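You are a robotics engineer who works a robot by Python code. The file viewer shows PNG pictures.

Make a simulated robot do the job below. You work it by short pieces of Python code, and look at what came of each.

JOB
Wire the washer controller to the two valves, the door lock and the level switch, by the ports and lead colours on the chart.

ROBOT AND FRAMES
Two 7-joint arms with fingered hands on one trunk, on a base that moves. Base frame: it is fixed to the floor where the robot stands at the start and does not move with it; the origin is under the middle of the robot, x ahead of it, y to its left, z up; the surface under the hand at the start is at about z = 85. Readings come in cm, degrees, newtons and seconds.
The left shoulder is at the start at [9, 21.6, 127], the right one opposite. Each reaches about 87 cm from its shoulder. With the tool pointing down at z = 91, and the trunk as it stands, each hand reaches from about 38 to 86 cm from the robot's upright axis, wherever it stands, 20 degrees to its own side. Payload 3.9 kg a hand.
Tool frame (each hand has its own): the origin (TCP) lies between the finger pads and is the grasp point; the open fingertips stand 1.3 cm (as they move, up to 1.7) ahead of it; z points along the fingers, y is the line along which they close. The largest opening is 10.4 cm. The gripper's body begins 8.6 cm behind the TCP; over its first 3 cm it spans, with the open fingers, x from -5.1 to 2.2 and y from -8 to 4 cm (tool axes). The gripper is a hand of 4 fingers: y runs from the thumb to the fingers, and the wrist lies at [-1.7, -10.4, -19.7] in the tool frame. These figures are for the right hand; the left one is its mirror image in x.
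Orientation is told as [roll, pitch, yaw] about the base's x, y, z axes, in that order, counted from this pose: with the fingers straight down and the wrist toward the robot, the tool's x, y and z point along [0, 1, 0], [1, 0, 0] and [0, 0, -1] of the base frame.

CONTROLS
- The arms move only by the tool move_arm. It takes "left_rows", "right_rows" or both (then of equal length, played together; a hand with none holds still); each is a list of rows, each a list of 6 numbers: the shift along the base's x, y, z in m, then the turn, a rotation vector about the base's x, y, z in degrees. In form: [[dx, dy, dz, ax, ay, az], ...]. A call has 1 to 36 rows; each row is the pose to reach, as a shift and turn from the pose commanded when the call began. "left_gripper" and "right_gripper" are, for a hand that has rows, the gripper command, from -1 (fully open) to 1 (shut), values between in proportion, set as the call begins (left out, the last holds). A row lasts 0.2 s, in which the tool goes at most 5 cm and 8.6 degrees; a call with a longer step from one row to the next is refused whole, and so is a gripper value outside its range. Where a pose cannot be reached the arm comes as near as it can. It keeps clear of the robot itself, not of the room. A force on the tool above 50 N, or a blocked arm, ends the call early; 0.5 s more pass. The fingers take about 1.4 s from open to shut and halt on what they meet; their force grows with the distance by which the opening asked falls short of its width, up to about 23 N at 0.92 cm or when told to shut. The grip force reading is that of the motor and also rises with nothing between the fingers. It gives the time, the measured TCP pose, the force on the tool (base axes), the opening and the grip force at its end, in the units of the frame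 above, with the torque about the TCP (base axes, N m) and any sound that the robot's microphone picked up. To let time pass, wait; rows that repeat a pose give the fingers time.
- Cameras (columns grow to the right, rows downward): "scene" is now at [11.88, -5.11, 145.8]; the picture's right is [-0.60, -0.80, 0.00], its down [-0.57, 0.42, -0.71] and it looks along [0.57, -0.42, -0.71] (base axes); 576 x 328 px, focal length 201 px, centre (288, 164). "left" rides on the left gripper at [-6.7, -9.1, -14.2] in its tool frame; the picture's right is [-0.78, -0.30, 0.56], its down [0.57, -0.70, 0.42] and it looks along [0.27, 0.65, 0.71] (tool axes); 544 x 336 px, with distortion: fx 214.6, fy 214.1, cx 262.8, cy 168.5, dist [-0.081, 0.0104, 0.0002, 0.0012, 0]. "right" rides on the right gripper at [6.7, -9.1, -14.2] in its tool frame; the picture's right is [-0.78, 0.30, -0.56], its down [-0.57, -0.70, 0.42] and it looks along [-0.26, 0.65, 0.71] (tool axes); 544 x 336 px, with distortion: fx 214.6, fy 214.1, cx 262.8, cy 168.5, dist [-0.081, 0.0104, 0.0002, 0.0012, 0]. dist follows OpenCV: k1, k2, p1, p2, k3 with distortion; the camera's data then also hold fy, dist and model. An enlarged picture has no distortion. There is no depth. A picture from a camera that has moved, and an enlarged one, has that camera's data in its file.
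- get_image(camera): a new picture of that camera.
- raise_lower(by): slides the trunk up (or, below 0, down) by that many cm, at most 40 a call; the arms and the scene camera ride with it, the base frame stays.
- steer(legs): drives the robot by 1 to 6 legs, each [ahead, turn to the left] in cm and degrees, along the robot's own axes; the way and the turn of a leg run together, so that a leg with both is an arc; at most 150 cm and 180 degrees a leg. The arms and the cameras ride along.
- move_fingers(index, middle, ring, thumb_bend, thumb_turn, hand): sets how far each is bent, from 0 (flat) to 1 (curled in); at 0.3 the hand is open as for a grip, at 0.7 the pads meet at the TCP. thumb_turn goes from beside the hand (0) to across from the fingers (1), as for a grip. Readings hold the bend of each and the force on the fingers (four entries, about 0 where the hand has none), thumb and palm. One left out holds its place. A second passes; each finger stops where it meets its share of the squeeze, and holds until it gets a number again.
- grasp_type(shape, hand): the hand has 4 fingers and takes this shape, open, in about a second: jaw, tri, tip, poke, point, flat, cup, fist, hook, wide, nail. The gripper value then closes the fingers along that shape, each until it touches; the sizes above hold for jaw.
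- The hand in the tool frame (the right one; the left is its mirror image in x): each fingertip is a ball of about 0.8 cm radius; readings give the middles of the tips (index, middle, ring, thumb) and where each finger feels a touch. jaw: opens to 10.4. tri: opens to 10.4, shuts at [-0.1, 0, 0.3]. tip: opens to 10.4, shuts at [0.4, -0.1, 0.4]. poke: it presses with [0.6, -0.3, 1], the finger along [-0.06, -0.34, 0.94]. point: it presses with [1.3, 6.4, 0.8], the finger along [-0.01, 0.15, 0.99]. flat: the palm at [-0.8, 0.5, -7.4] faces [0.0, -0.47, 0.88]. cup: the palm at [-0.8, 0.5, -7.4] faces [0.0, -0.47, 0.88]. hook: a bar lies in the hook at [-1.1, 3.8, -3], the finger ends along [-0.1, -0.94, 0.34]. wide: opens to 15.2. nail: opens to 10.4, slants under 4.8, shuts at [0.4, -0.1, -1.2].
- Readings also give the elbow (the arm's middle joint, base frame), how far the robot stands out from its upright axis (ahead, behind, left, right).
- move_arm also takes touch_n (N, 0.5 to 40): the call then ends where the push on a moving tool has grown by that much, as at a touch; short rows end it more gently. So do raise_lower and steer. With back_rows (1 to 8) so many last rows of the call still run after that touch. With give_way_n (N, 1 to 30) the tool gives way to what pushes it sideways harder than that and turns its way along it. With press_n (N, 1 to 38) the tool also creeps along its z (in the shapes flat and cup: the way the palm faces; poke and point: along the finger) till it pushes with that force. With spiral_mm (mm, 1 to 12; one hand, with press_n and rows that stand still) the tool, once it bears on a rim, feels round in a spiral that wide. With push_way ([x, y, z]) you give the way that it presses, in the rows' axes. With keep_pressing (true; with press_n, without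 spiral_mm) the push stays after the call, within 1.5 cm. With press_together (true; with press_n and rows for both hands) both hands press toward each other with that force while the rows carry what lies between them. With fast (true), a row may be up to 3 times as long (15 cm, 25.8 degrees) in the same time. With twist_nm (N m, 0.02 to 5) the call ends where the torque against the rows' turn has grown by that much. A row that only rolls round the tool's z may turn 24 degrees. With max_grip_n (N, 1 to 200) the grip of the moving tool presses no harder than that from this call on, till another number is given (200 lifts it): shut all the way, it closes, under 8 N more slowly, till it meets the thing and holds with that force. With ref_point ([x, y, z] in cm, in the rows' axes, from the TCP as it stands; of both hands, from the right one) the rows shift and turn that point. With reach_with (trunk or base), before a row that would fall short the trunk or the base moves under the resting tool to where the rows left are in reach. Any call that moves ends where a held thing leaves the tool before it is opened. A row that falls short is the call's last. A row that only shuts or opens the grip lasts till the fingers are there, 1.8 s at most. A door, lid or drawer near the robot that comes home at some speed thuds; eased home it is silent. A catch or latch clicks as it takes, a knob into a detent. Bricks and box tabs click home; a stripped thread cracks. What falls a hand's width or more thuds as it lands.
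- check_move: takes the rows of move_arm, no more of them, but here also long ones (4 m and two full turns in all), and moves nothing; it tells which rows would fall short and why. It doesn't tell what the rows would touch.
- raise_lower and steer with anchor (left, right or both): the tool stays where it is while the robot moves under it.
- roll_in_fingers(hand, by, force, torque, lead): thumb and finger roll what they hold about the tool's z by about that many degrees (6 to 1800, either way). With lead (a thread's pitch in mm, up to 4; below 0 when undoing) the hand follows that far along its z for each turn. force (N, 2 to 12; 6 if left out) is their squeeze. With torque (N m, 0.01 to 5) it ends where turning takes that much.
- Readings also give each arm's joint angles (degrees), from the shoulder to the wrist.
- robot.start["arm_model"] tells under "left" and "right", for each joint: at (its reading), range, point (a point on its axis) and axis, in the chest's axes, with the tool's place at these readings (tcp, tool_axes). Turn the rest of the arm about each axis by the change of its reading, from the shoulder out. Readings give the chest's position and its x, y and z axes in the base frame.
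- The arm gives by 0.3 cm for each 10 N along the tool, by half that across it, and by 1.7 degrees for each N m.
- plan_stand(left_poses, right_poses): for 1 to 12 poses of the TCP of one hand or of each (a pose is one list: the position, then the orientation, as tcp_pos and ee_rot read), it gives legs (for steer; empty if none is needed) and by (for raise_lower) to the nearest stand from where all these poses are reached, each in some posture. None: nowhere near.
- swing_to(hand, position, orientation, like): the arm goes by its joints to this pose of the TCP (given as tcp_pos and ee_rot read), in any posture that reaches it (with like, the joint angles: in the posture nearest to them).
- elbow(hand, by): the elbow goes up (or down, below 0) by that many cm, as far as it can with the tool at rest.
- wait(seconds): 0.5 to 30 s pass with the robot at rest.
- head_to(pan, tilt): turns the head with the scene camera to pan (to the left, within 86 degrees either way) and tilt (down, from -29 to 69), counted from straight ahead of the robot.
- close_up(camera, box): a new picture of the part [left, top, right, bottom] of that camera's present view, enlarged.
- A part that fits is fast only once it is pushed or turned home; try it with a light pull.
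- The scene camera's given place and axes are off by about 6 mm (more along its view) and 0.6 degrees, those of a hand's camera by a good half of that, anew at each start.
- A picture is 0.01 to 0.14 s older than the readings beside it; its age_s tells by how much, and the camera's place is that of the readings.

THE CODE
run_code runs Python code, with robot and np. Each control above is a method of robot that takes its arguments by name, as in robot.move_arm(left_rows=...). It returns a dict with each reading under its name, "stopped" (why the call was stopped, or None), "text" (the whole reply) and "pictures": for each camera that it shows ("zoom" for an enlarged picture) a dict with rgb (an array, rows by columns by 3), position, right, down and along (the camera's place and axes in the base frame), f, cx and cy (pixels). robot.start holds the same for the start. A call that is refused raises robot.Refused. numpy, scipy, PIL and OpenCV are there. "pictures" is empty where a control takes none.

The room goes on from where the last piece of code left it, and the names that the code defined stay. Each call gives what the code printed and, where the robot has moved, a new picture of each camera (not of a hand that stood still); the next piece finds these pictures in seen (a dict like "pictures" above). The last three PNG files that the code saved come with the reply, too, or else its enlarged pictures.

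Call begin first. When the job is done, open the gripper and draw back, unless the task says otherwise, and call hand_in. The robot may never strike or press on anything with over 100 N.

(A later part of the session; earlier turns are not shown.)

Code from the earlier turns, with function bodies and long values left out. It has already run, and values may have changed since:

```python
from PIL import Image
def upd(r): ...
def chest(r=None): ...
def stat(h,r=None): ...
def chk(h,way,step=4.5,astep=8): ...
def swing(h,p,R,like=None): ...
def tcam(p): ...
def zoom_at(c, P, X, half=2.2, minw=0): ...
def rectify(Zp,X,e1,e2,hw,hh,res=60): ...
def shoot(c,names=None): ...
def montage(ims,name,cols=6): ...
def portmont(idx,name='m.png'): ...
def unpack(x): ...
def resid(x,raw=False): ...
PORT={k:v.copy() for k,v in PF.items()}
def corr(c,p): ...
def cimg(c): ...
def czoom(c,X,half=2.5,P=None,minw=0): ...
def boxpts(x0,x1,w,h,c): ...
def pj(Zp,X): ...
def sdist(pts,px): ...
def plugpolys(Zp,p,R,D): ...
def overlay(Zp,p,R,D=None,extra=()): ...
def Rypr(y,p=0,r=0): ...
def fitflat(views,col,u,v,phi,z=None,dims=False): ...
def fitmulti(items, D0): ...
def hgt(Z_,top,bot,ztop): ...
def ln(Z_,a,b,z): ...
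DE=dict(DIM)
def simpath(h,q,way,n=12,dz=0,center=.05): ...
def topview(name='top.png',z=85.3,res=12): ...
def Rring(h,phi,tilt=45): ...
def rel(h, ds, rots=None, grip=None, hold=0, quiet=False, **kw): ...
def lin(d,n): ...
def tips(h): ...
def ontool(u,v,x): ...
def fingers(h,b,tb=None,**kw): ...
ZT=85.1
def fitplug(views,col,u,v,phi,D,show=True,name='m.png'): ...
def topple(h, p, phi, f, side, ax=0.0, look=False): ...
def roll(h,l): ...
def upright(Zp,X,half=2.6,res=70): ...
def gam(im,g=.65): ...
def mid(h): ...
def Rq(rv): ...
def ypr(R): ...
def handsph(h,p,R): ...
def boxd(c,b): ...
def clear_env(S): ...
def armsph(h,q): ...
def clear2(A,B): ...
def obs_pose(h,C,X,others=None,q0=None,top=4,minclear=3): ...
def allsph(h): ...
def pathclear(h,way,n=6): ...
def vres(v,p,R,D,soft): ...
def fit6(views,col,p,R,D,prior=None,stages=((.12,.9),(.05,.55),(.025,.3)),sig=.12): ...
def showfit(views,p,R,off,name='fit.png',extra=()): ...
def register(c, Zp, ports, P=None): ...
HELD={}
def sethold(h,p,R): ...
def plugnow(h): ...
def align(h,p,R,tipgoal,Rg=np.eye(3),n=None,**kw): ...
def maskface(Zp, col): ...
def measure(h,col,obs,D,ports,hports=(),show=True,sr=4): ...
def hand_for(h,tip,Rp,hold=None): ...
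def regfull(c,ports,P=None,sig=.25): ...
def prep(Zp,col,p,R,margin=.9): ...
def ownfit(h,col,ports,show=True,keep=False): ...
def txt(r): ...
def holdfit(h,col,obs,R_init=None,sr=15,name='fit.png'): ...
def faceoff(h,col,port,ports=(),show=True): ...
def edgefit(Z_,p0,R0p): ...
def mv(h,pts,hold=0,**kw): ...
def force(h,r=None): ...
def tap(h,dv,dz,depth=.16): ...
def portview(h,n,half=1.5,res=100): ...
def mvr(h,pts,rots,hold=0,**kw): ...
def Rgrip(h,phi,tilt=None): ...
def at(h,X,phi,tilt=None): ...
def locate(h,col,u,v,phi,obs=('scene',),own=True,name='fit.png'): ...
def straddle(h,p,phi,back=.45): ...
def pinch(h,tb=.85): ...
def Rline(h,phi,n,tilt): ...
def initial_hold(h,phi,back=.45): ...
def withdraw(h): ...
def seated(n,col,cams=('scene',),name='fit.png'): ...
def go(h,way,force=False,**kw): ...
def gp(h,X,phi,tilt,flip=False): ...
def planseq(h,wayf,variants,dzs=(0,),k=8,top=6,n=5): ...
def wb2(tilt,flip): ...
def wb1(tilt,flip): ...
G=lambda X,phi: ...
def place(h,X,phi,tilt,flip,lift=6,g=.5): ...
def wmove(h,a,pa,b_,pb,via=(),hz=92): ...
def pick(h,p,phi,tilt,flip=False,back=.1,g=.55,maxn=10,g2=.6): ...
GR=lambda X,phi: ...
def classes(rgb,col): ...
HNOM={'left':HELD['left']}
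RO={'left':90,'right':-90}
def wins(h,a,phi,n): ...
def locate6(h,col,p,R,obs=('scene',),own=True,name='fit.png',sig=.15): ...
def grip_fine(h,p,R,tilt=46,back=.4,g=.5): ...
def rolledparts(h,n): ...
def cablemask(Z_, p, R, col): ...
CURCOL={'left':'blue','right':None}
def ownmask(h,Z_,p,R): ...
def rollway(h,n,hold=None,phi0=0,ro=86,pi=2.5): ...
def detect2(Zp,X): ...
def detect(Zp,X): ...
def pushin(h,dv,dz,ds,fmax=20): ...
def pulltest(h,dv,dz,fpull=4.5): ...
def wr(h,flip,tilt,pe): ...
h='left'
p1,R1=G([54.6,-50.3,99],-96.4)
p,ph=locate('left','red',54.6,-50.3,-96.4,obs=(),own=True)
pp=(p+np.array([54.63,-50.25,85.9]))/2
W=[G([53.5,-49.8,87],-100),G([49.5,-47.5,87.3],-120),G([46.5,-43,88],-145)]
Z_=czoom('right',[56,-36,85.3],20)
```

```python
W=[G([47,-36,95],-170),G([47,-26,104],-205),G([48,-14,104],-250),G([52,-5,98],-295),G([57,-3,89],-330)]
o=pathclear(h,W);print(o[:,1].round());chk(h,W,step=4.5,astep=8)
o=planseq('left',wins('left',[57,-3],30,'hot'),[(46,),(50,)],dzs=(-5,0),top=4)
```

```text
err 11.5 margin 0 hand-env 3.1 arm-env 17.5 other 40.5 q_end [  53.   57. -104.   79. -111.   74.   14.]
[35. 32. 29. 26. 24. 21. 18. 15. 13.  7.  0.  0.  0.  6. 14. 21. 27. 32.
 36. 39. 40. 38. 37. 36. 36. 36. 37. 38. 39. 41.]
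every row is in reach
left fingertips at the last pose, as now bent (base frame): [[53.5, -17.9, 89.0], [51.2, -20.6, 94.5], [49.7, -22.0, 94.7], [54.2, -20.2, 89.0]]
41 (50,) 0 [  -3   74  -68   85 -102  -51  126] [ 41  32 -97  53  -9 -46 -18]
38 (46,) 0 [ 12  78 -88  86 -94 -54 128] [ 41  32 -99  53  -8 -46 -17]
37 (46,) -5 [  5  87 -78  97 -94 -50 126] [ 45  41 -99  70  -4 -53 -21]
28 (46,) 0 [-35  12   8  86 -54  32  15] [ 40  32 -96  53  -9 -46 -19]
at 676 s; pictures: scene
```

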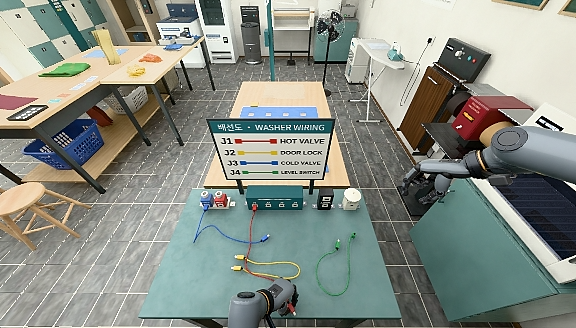

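```python
W=[G([47,-36,94],-175),G([46,-27,99],-220),G([47,-16,100],-260),G([52,-5,98],-295),G([57,-3,89],-330)]
o=pathclear(h,W);print(o[:,1].round())
go(h,W[:2],step=2,astep=6,hold=1)
def rview(X=[62,-26,87],half=22,c='right'):
    Z_=czoom(c,X,half);Image.fromarray(gam(Z_['rgb'],.8)).resize((1100,int(1100*Z_['rgb'].shape[0]/Z_['rgb'].shape[1])),Image.LANCZOS).save('v.png')
rview()
```

```text
err 5.9 margin 0 hand-env 3.1 arm-env 17.5 other 40.6 q_end [  53.   57. -104.   79. -111.   74.   14.]
[36. 33. 30. 28. 26. 24. 22. 21. 12.  1.  0.  0.  0.  3.  8. 14. 20. 26.
 30. 34. 37. 39. 38. 37. 37. 37. 37. 38. 39. 41.]
left P [ 46.21 -27.27  99.22] rpy [ -15.5    1.8 -108.1] F [-0.6 -0.7 -0.1] op 0.62 ff [8.6, 0.0, 0.0, 0.0, 8.7, 0.1] q [  87   56 -147  113  -11   22   60]
at 679 s; pictures: scene, left, v.png
```

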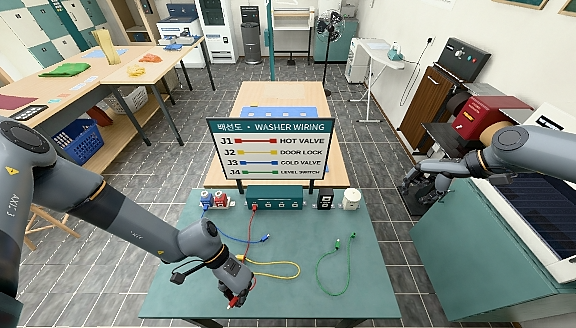

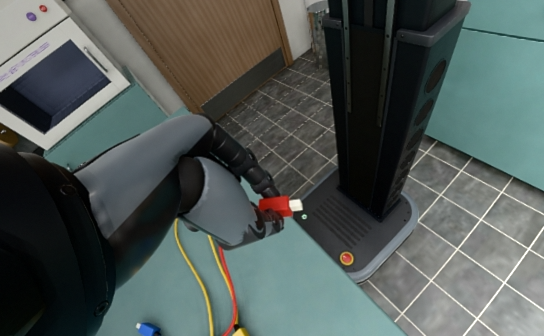

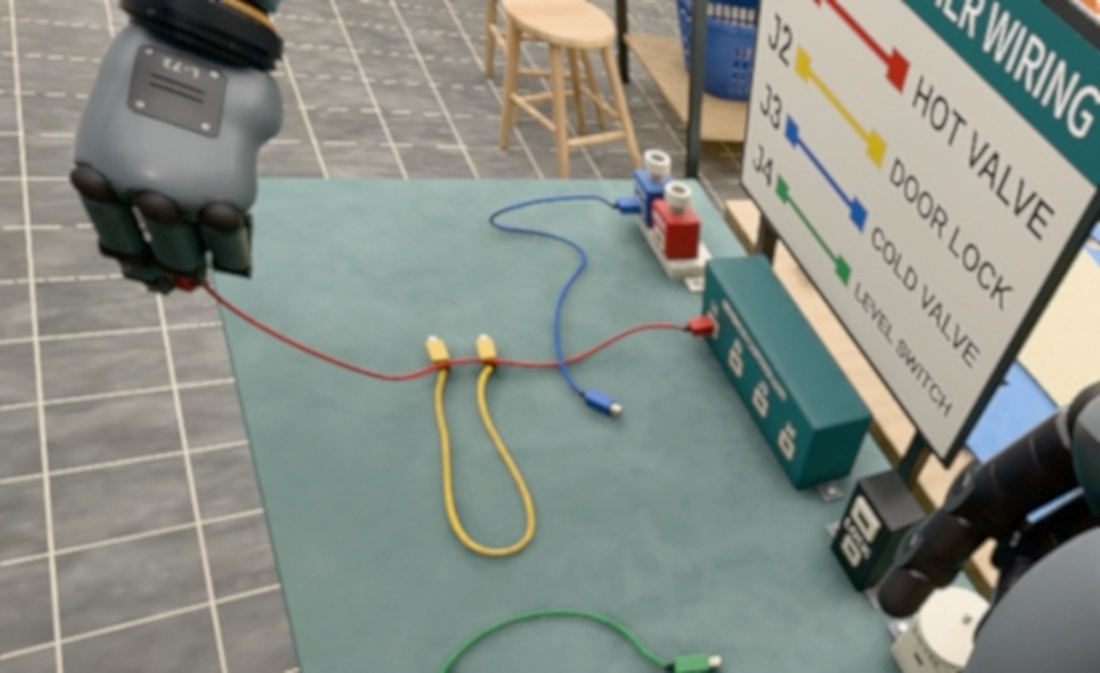

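```python
r=upd(robot.raise_lower(by=10,touch_n=2.5));stat(h);print(chest()[0]);rview()
```

```text
left P [ 46.28 -27.3  102.9 ] rpy [ -15.5    1.8 -108.1] F [0.4 0.  1.1] op 0.46 ff [6.7, 0.0, 0.0, 0.0, 6.6, 0.0] q [  87   56 -147  113  -11   22   60]  
[  7.09 -45.76 148.78]
at 682 s; pictures: scene, right, left, v.png
```

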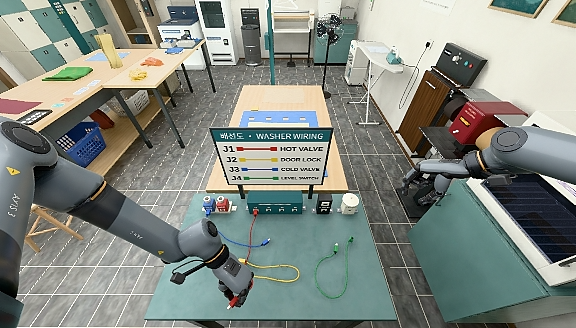

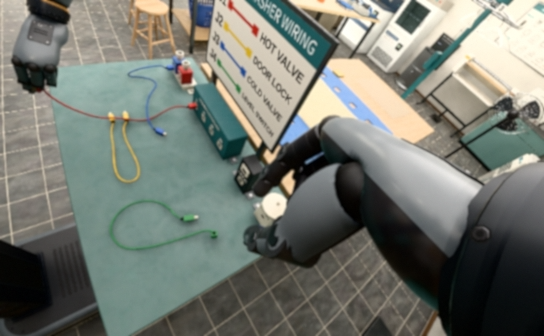

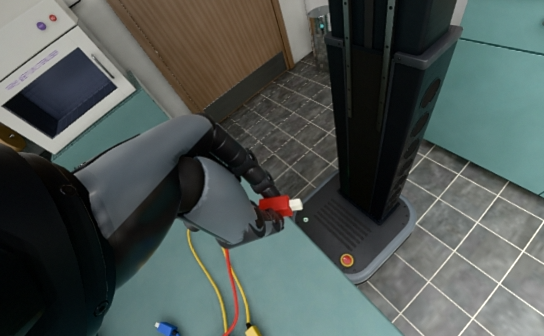

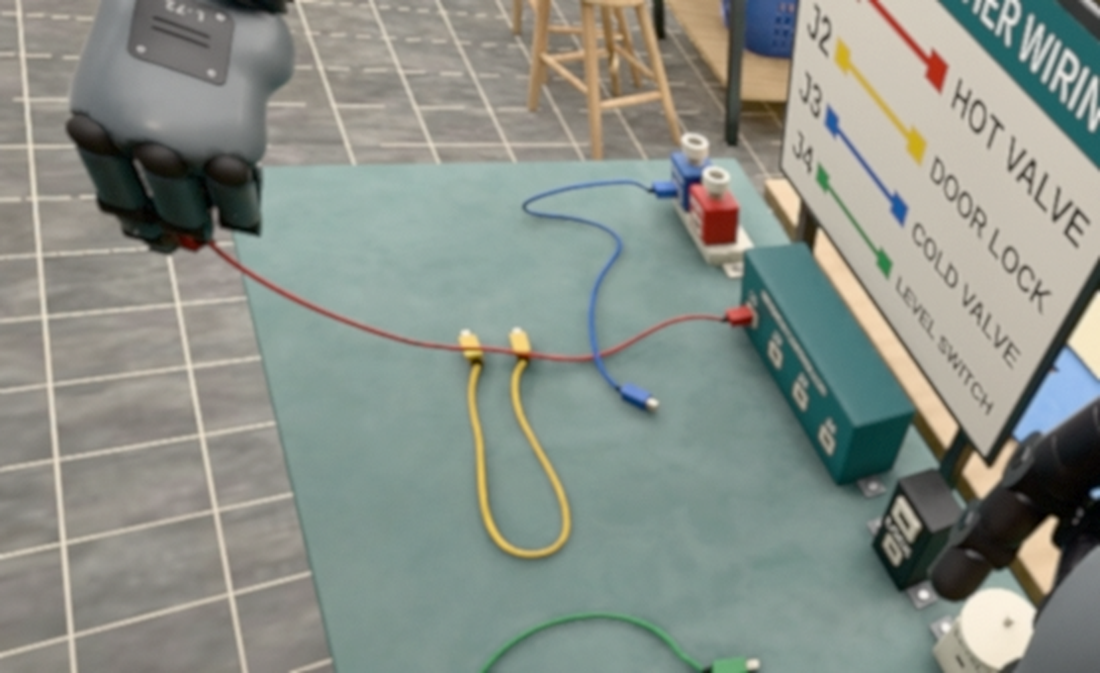

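```python
W=[G([45.5,-25,106],-228),G([46,-13,106],-262)]
o=pathclear(h,W);print(o[:,1].round())
go(h,W,step=1.5,astep=5,hold=1,touch_n=3);rview()
```

```text
err 0.0 margin 3 hand-env 17.3 arm-env 28.4 other 45.8 q_end [  59.   78. -103.  106.  -73.   70.   63.]
[ 3.  6. 10. 15. 20. 25. 30. 34. 36. 37. 38. 38.]
left P [ 46.12 -13.37 106.43] rpy [ -15.3    1.8 -149.9] F [-0.1  1.   0. ] op 0.46 ff [6.5, 0.0, 0.0, 0.0, 6.9, 0.0] q [  77   74 -127  106  -63   61   59]
at 690 s; pictures: scene, left, v.png
```

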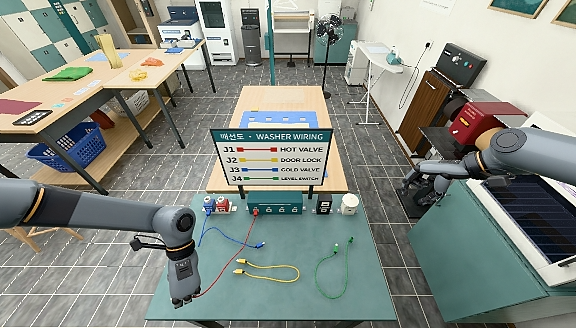

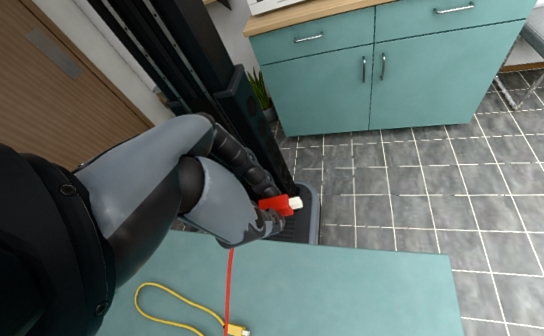

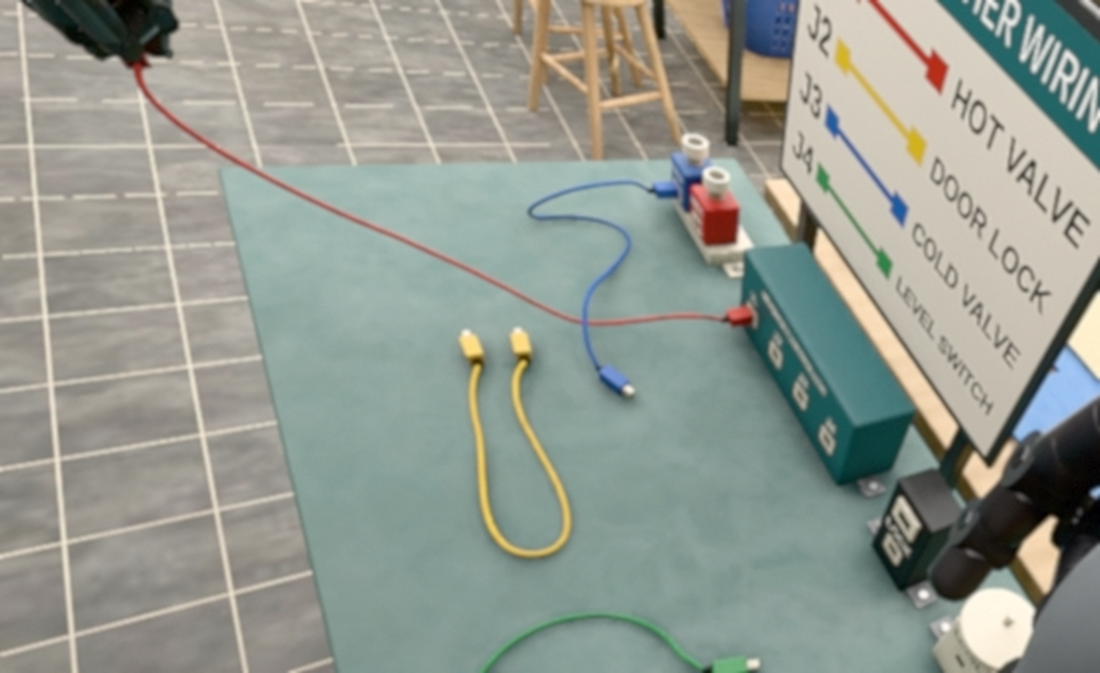

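```python
W=[G([49,-6,102],-285),G([52,-2,95],-310),G([55.5,-2,89],-335)]
o=pathclear(h,W);print(o[:,1].round())
go(h,W,step=2,astep=6,hold=1);rview([62,-15,87])
```

```text
err 0.0 margin 26 hand-env 3.1 arm-env 17.5 other 54.1 q_end [  47.   54. -103.   74. -117.   71.   12.]
[26. 31. 35. 38. 40. 40. 39. 39. 38. 39. 39. 40. 40. 41. 41. 42. 43. 44.]
left P [55.05 -2.38 89.23] rpy [-15.2   2.1 136.9] F [-0.7 -0.4  0.8] op 0.66 ff [7.0, 0.0, 0.0, 0.0, 6.9, 0.0] q [  60   48 -124   73 -103   60   16]
at 696 s; pictures: scene, left, v.png
```

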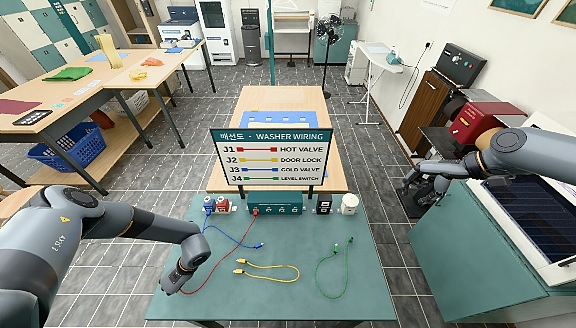

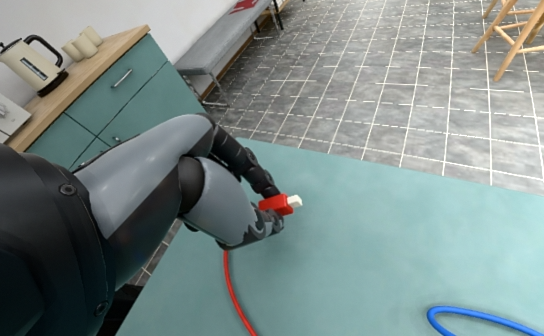

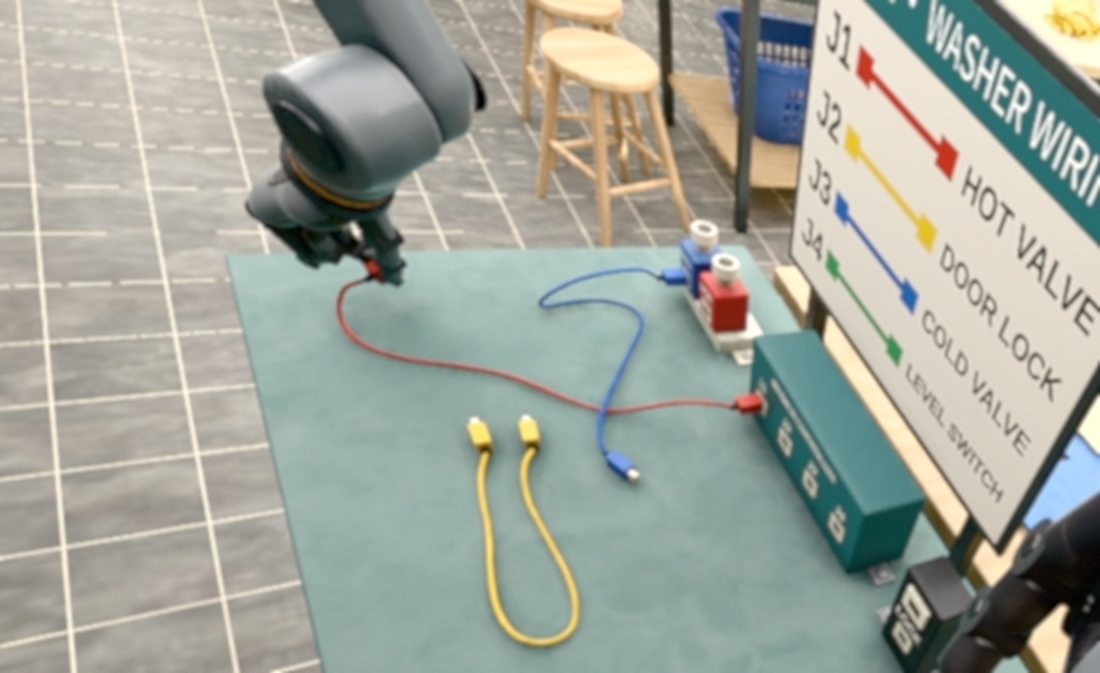

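```python
place(h,[57,-3],-338,-15,True,lift=7)
p,ph=locate('left','red',57,-3,22,obs=('scene',),own=True)
```

```text
err 0.0 margin 28 hand-env 1.4 arm-env 15.8 other 56.3 q_end [  50.   48. -108.   68. -115.   67.   10.]
left P [56.74 -3.24 86.32] rpy [-15.9   2.2 134.3] F [-0.5 -0.4 -0.1] op 0.56 ff [6.7, 0.1, 0.0, 0.0, 6.6, 0.0] q [  57   42 -123   64 -103   60   13] STOP stopped in row 10 (left hand): the force on the tool changed by as much as was asked; the commanded pose now lies on the row's line, as far along as the tool got
down [57.28 -3.03 86.11]
left P [56.59 -3.21 93.39] rpy [-15.6   1.9 134.2] F [ 0.1  0.  -0.4] op 2.48 ff [0.1, 0.1, 0.0, 0.1, 0.0, 0.0] q [  66   52 -125   81 -105   64   16]  
plug [57.56 -3.01 86.27] 30.5 cost 211
at 703 s; pictures: scene, left, fit.png
```

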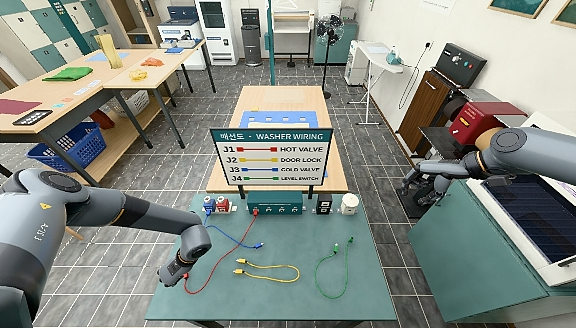

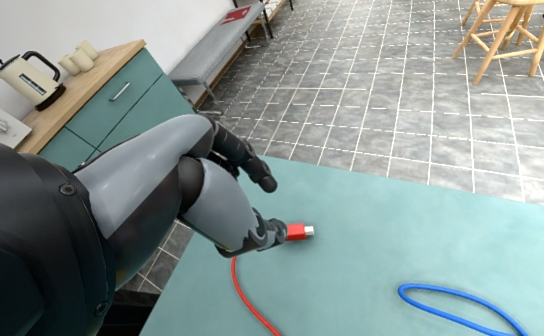

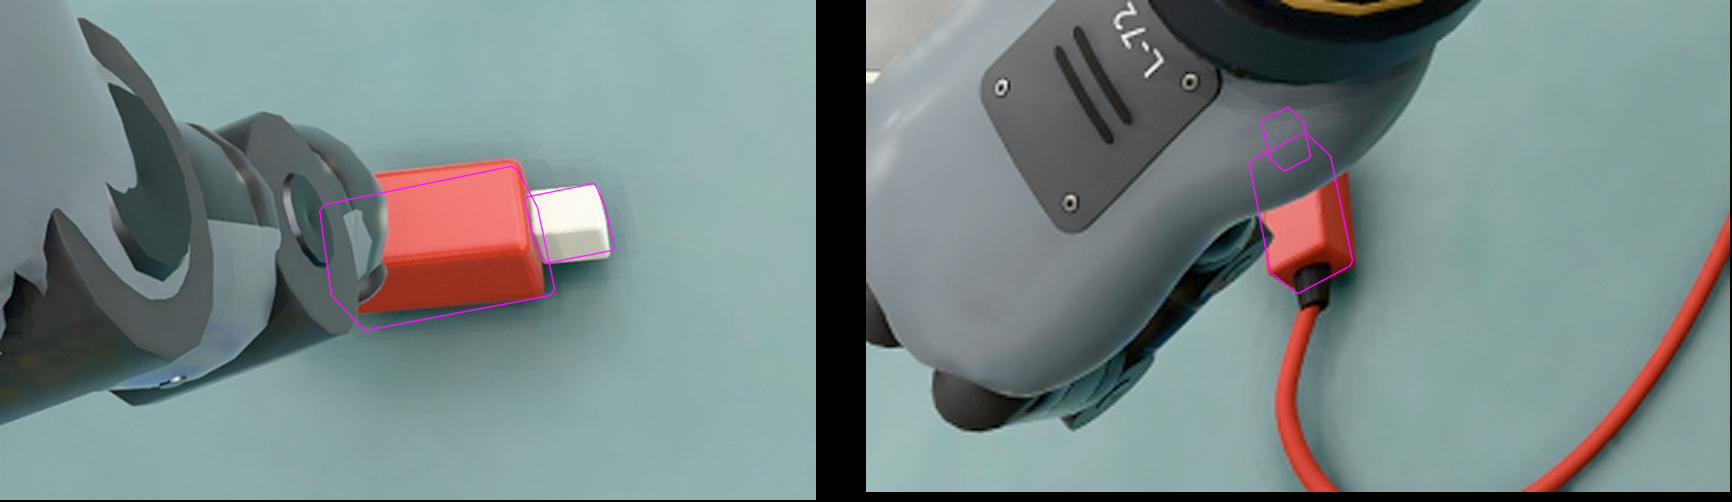

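```python
rel(h,lin([0,0,16],5),quiet=True)
r=upd(robot.raise_lower(by=-10));stat(h);print(chest()[0])
def wins2(h,a,phi,n,pres):
    def f(tilt): return [gp(h,[*a,94],phi,tilt),gp(h,[*a,86],phi,tilt),gp(h,[*a,92],phi,tilt),hand_for(h,pres[0],Rypr(pres[1],0,pres[2]),HNOM[h])]+rollway(h,n,HNOM[h],pres[1])+[hand_for(h,PORT[n]+[1,0,0],Rypr(0,2.5,RO[h]*.96),HNOM[h])]
    return f
for pres in (([70,-10,95],-45,-10),([68,-8,95],-20,-30)):
    o=planseq('left',wins2('left',[57.5,-3],25,'hot',pres),[(47,)],dzs=(0,-7,-14),top=6)
```

```text
left P [56.6  -3.06 99.62] rpy [-15.6   1.9 134.3] F [0.3 0.5 0.3] op 2.48 ff [0.0, 0.0, 0.0, 0.0, 0.0, 0.0] q [  85   75 -124  108 -105   78   13]  
[  7.13 -45.91 139.26]
20 (47,) 0 [-45  57 -12 117  52  13 -58] [ 35  42 -79  73  -6 -51 -36]
9 (47,) -7 [ -41    6   23  132   76  -48 -104] [ 11  25 -33  84 -17 -56 -77]
8 (47,) 0 [ -39    8   20  120   84  -43 -116] [ 11  15 -27  67 -29 -44 -75]
2 (47,) -14 [-40   5  28 142  72 -54 -92] [ 16  36 -39  97  -7 -67 -75]
0 (47,) -14 [-61  54   9 132   4   6  -6] [  69   61 -110  103   14  -58  -24]
23 (47,) 0 [-43  34  -2 103 -32  22  11] [  48   44 -100   75    1  -50  -21]
21 (47,) 0 [-45  48 -10 112  18  13 -30] [ 35  42 -79  73  -6 -51 -36]
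18 (47,) 0 [ -40   10   19  120   85  -41 -116] [ 11  14 -27  67 -29 -44 -76]
16 (47,) -7 [-50  41   3 115 -33  17  19] [  58   54 -106   91    7  -55  -22]
13 (47,) -7 [-53  51  -1 124  17   8 -25] [ 44  53 -86  90   3 -57 -35]
6 (47,) -14 [-60  51  10 128 -16   9  13] [  67   61 -108  103   14  -59  -25]
at 707 s; pictures: scene, right, left
```

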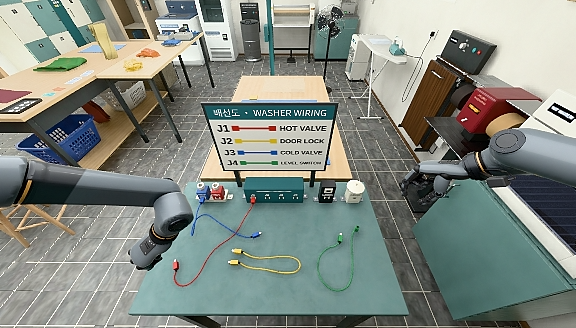

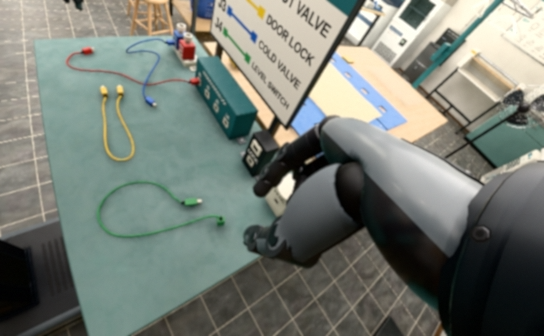

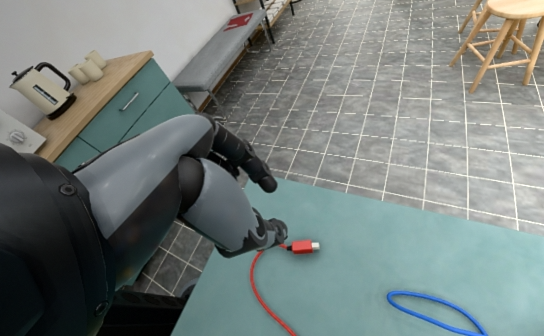

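```python
p,R,off=locate6('left','red',np.array([57.5,-3,85.9]),Rypr(22))
PR=(p+off.mean(0),R);ph=ypr(R)[0]
pp,RR=gp(h,[p[0],p[1],97],ph,47)
swing(h,pp,RR,like=[-45,50,-10,115,20,13,-30])
```

```text
plug [57.46 -3.02 86.22] ypr [25.76  3.34 -8.19] cost 59 off [[-0.04, 0.08, 0.03], [0.04, -0.08, -0.03]] lowest 85.28
left P [57.55 -3.04 97.47] rpy [ 44.5 -18.4 -52. ] F [ 0.7 -0.7 -0.4] op 2.48 ff [0.1, 0.0, 0.1, 0.0, 0.0, 0.0] q [-49  48  -6 118  15  10 -26]
at 712 s; pictures: scene, left, fit.png
```

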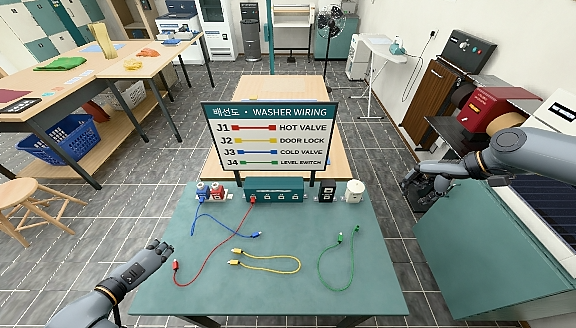

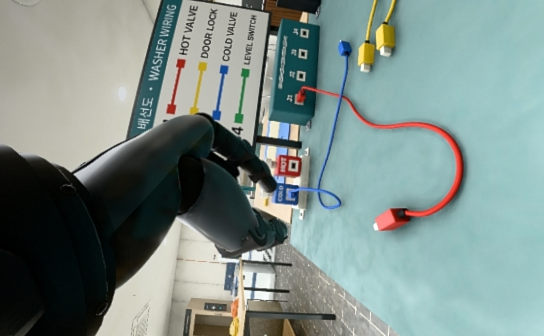

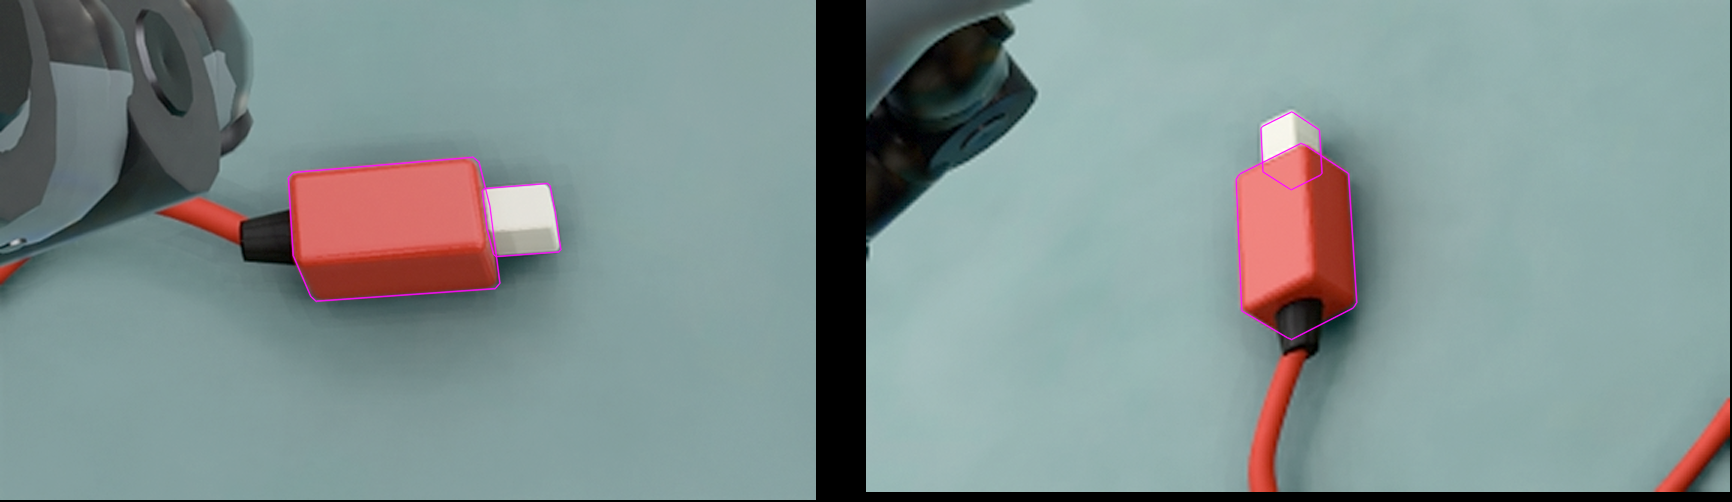

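```python
go(h,[gp(h,[p[0],p[1],91.5],ph,47)],hold=1)
p,R,off=locate6('left','red',p,R)
```

```text
left P [57.37 -2.96 92.08] rpy [ 44.1 -18.5 -51.5] F [-0.6  0.2 -1. ] op 2.48 ff [0.0, 0.1, 0.0, 0.1, 0.0, 0.0] q [-43  45 -12 108  15  14 -29]  
plug [57.04 -3.1  85.93] ypr [21.97  5.9   7.02] cost 348 off [[-0.02, 0.24, 0.15], [0.02, -0.24, -0.15]] lowest 84.95
at 713 s; pictures: scene, left, fit.png
```

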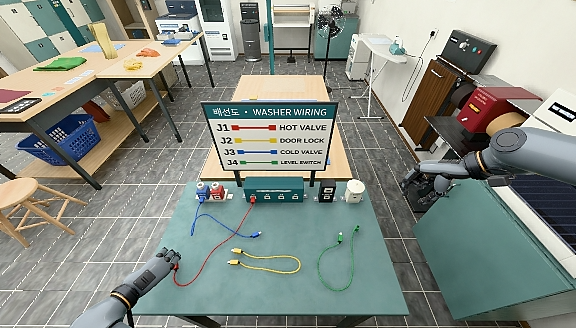

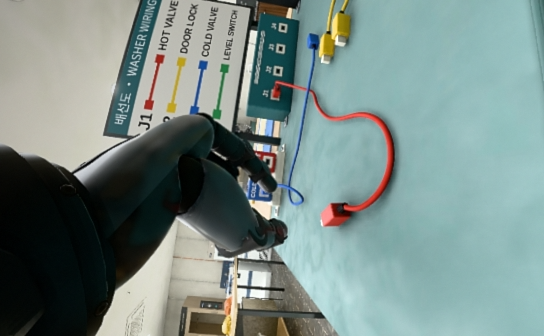

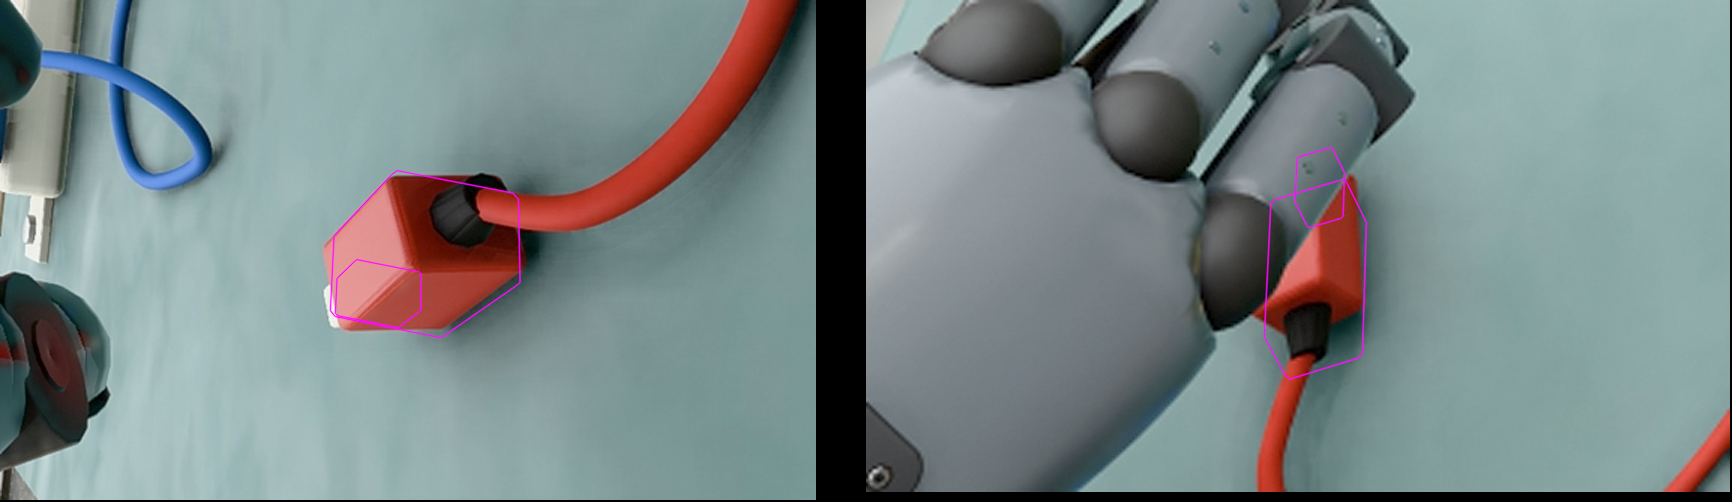

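```python
def locown(h,col,p,R,rest=True):
    vs=[czoom(h,p,3)];vs[0]['wu']=.6;vs[0]['wn']=.5
    C=boxpts(-1.3,1.3,DE['W'],DE['H'],.06);R0_=R
    pri=lambda p,R:np.r_[((C@R.T+p)[:,2].min()-ZT-.03)/.04,ypr(R)[1]/2.]
    p,R,c,off=fit6(vs,col,p,R,DE,prior=pri,stages=((.15,1.0),(.06,.6),(.025,.3)),sig=.02)
    showfit(vs,p,R,off);print('plug',p,'ypr',ypr(R),'cost %.0f'%c);return p,R
p,R=locown(h,'red',np.array([57.45,-3,85.9]),Rypr(25,0,-4))
```

```text
plug [57.01 -2.91 86.05] ypr [25.05  2.71 -6.42] cost 98
at 713 s; pictures: fit.png
```

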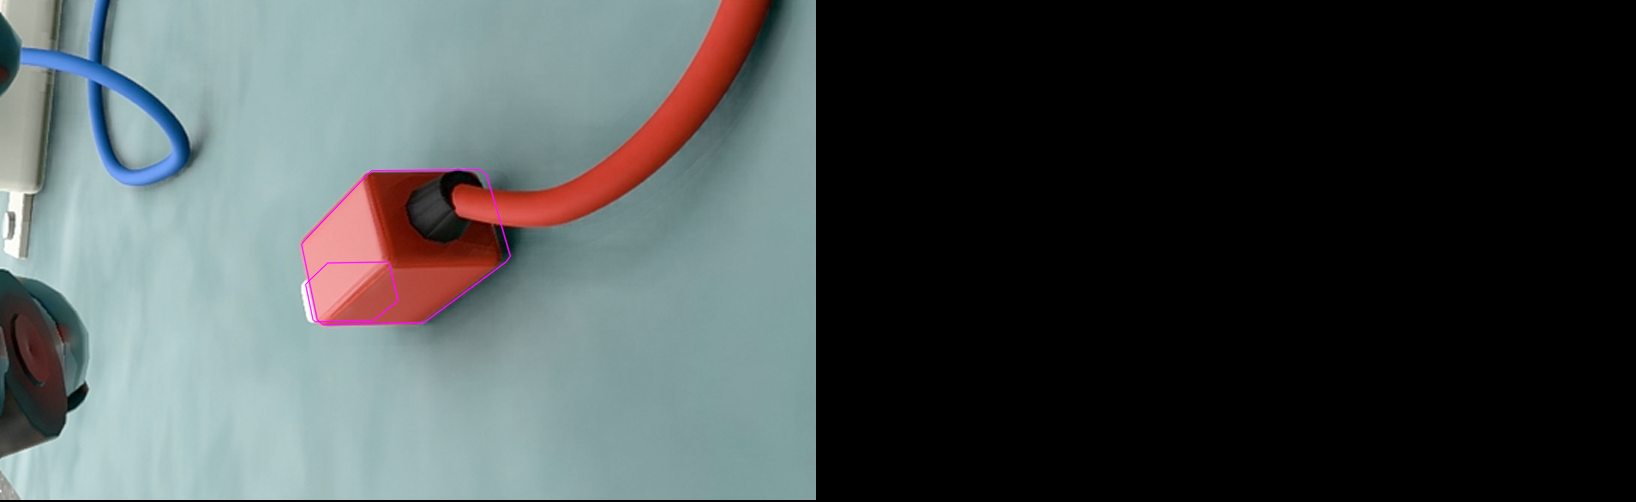

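```python
r=grip_fine(h,np.array([57.4,-2.95,85.9]),Rypr(25,0,-2),tilt=46,back=.4)
r=rel(h,lin([0,0,6],4),hold=1)
CURCOL['left']='red'
p,R,e=ownfit(h,'red',[])
```

```text
cam z 88.83098247945966
err [-0.24 -0.02  0.11]
left P [56.75 -3.06 87.02] rpy [ 42.7 -19.9 -51.8] F [0.5 0.1 0.7] op 2.48 ff [0.0, 0.1, 0.0, 0.1, 0.9, 0.1] q [-37  45 -18  97  18  22 -31] STOP stopped in row 3 (left hand): the force on the tool changed by as much as was asked; the commanded pose now lies on the row's line, as far along as the tool got
tips z [86.72 86.13] up 0.05 mid [56.77 -3.21 86.42] want [57.04 -3.12 85.9 ]
left P [56.87 -2.86 87.07] rpy [ 42.7 -19.9 -51.9] F [-0.1  0.1  0.1] op 0.66 ff [23.5, 0.0, 0.0, 0.0, 23.6, 0.0] q [-37  45 -18  97  18  22 -31]  
  bend [0.7, 1.0, 1.0, 0.67, 1.0] tips [[-0.85, 0.8, 0.41], [1.09, -0.36, -5.73], [3.01, -0.51, -6.43], [0.39, -1.18, 0.24]] ff [23.5, 0.0, 0.0, 0.0, 23.6, 0.0]
left P [56.9  -2.98 93.13] rpy [ 42.7 -20.  -51.9] F [ 0.   0.2 -0.2] op 0.68 ff [24.5, 0.1, 0.0, 0.0, 24.6, 0.0] q [-44  48 -12 110  18  16 -28]  
  moved in hand [-0.08 -0.13 -0.52] [-3.05 -0.08  0.5 ] edge 3.43
  tip-port [59.27 -2.21 91.96] ypr [18.64  1.54  2.73]
at 722 s; pictures: scene, left, fit.png
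```

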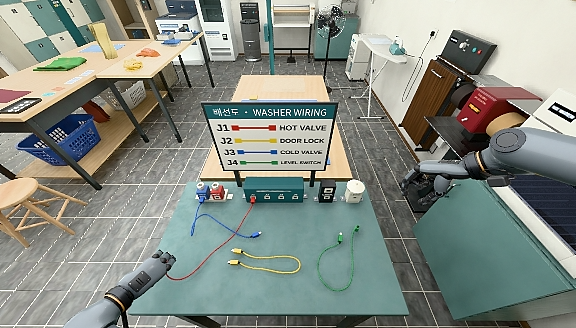

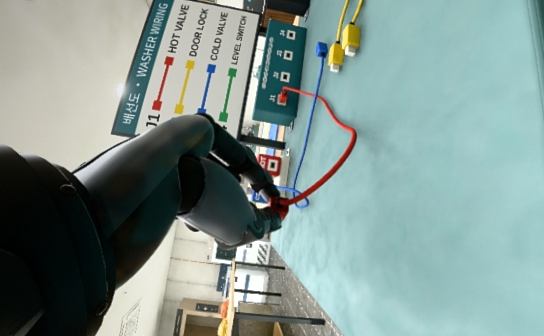

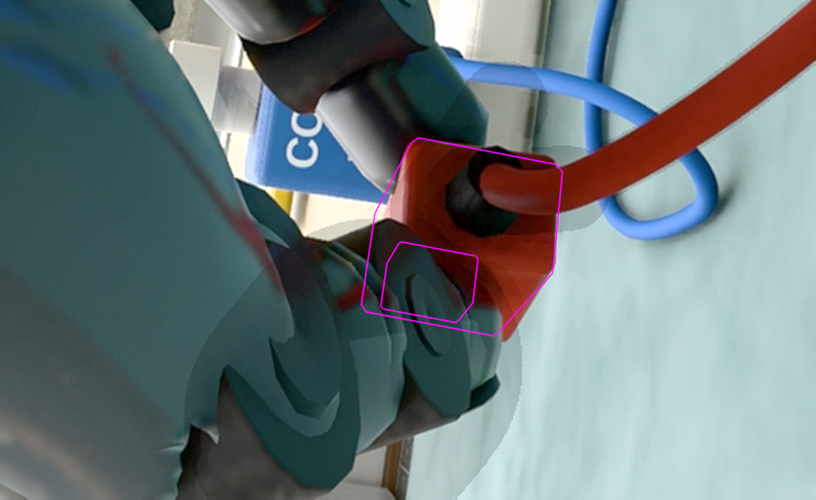

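```python
sethold(h,p,R)
W=[hand_for(h,[64,-7,95],Rypr(-5,0,-15)),hand_for(h,[68,-9,96],Rypr(-40,0,-20))];pathclear(h,W);go(h,W,step=2,astep=6,hold=1)
p,R,off=holdfit(h,'red',['scene'],sr=8)
```

```text
err 0.0 margin 23 hand-env 6.1 arm-env 12.5 other 59.1 q_end [ 21.  59. -65.  46.  -3.  92.  16.]
left P [66.22 -7.   96.92] rpy [  34.6  -41.9 -105.8] F [-0.1  0.8  0.4] op 0.69 ff [24.0, 0.0, 0.1, 0.0, 24.0, 0.0] q [ 20  58 -62  45  -5  92  17]  
plug [66.51 -7.73 95.82] ypr [-35.73   4.15 -23.95] cost 74 off [[-0.09, -0.04, 0.01], [0.11, 0.06, -0.02]] pinch in plug frame [-0.73 -1.05  0.59] [-0.81  1.13  0.62]
at 725 s; pictures: scene, left, fit.png
```

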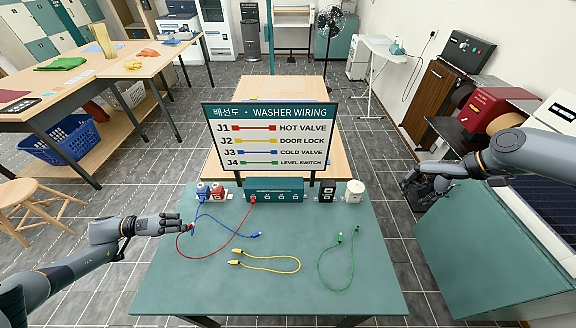

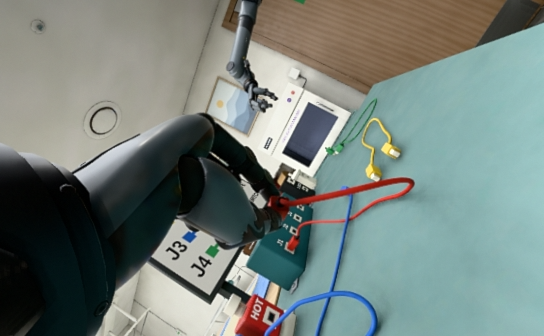

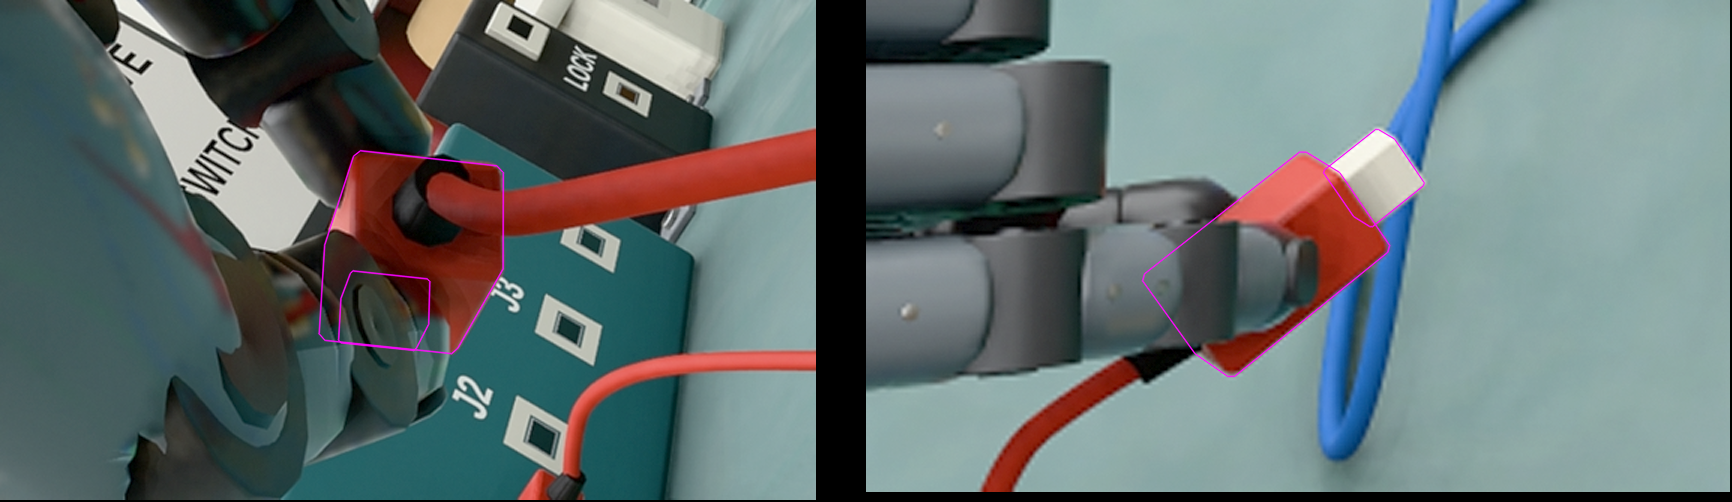

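```python
print(HELD[h]);rolledparts(h,'hot')
W=rollway(h,'hot',phi0=-40,ro=87,pi=1.5)
o=pathclear(h,W);print(o[:,1].round());chk(h,W)
```

```text
(array([-0.4 , -0.21,  1.27]), array([[ 0.61,  0.39,  0.69],
       [ 0.2 , -0.92,  0.34],
       [ 0.76, -0.07, -0.64]]))
  idxPIP [-4.54 -3.58 -3.  ]  idxMCP [-8.42 -6.89 -2.75]  ringPIP [-2.22 -5.99  0.37]  ringMCP [-5.68 -9.69 -0.7 ]  cam [-18.79  -2.57   6.74]
err 0.0 margin 37 hand-env 0.5 arm-env 12.5 other 44.9 q_end [ 32.  44. -79.  82. -11. -58. -34.]
[37. 51. 64. 59. 53. 49. 46. 44. 42. 40. 39. 40. 41. 42. 44. 46. 48. 51.
 53. 54. 55. 56. 57. 57.]
every row is in reach
left fingertips at the last pose, as now bent (base frame): [[72.4, -35.7, 89.3], [67.6, -39.1, 92.0], [67.7, -40.9, 93.0], [72.4, -35.5, 91.6]]
at 725 s; pictures: scene
```

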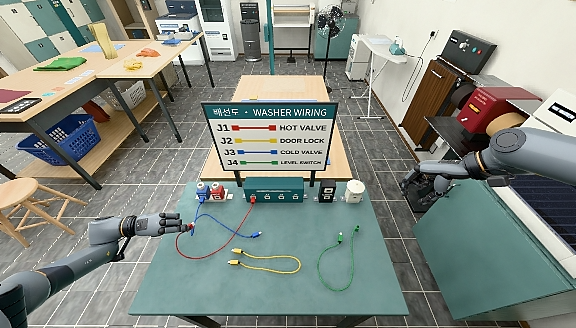

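```python
go(h,W[:3],step=2.5,astep=6,hold=1)
p,R,e=ownfit(h,'red',['cold'][:0]);rview([70,-18,87],16)
```

```text
left P [ 76.68 -14.62  92.75] rpy [ 72.7  65.  -65.6] F [-0.5  0.2  0.4] op 0.69 ff [23.8, 0.0, 0.0, 0.0, 23.7, 0.0] q [ 39  51 -90  93  -8 -63 -27]  
  moved in hand [0.   0.07 0.02] [ 0.32  0.04 -0.15] edge 3.77
  tip-port [ 79.53 -13.38  92.57] ypr [ 0.01  2.01 87.55]
at 730 s; pictures: scene, left, fit.png, v.png
```

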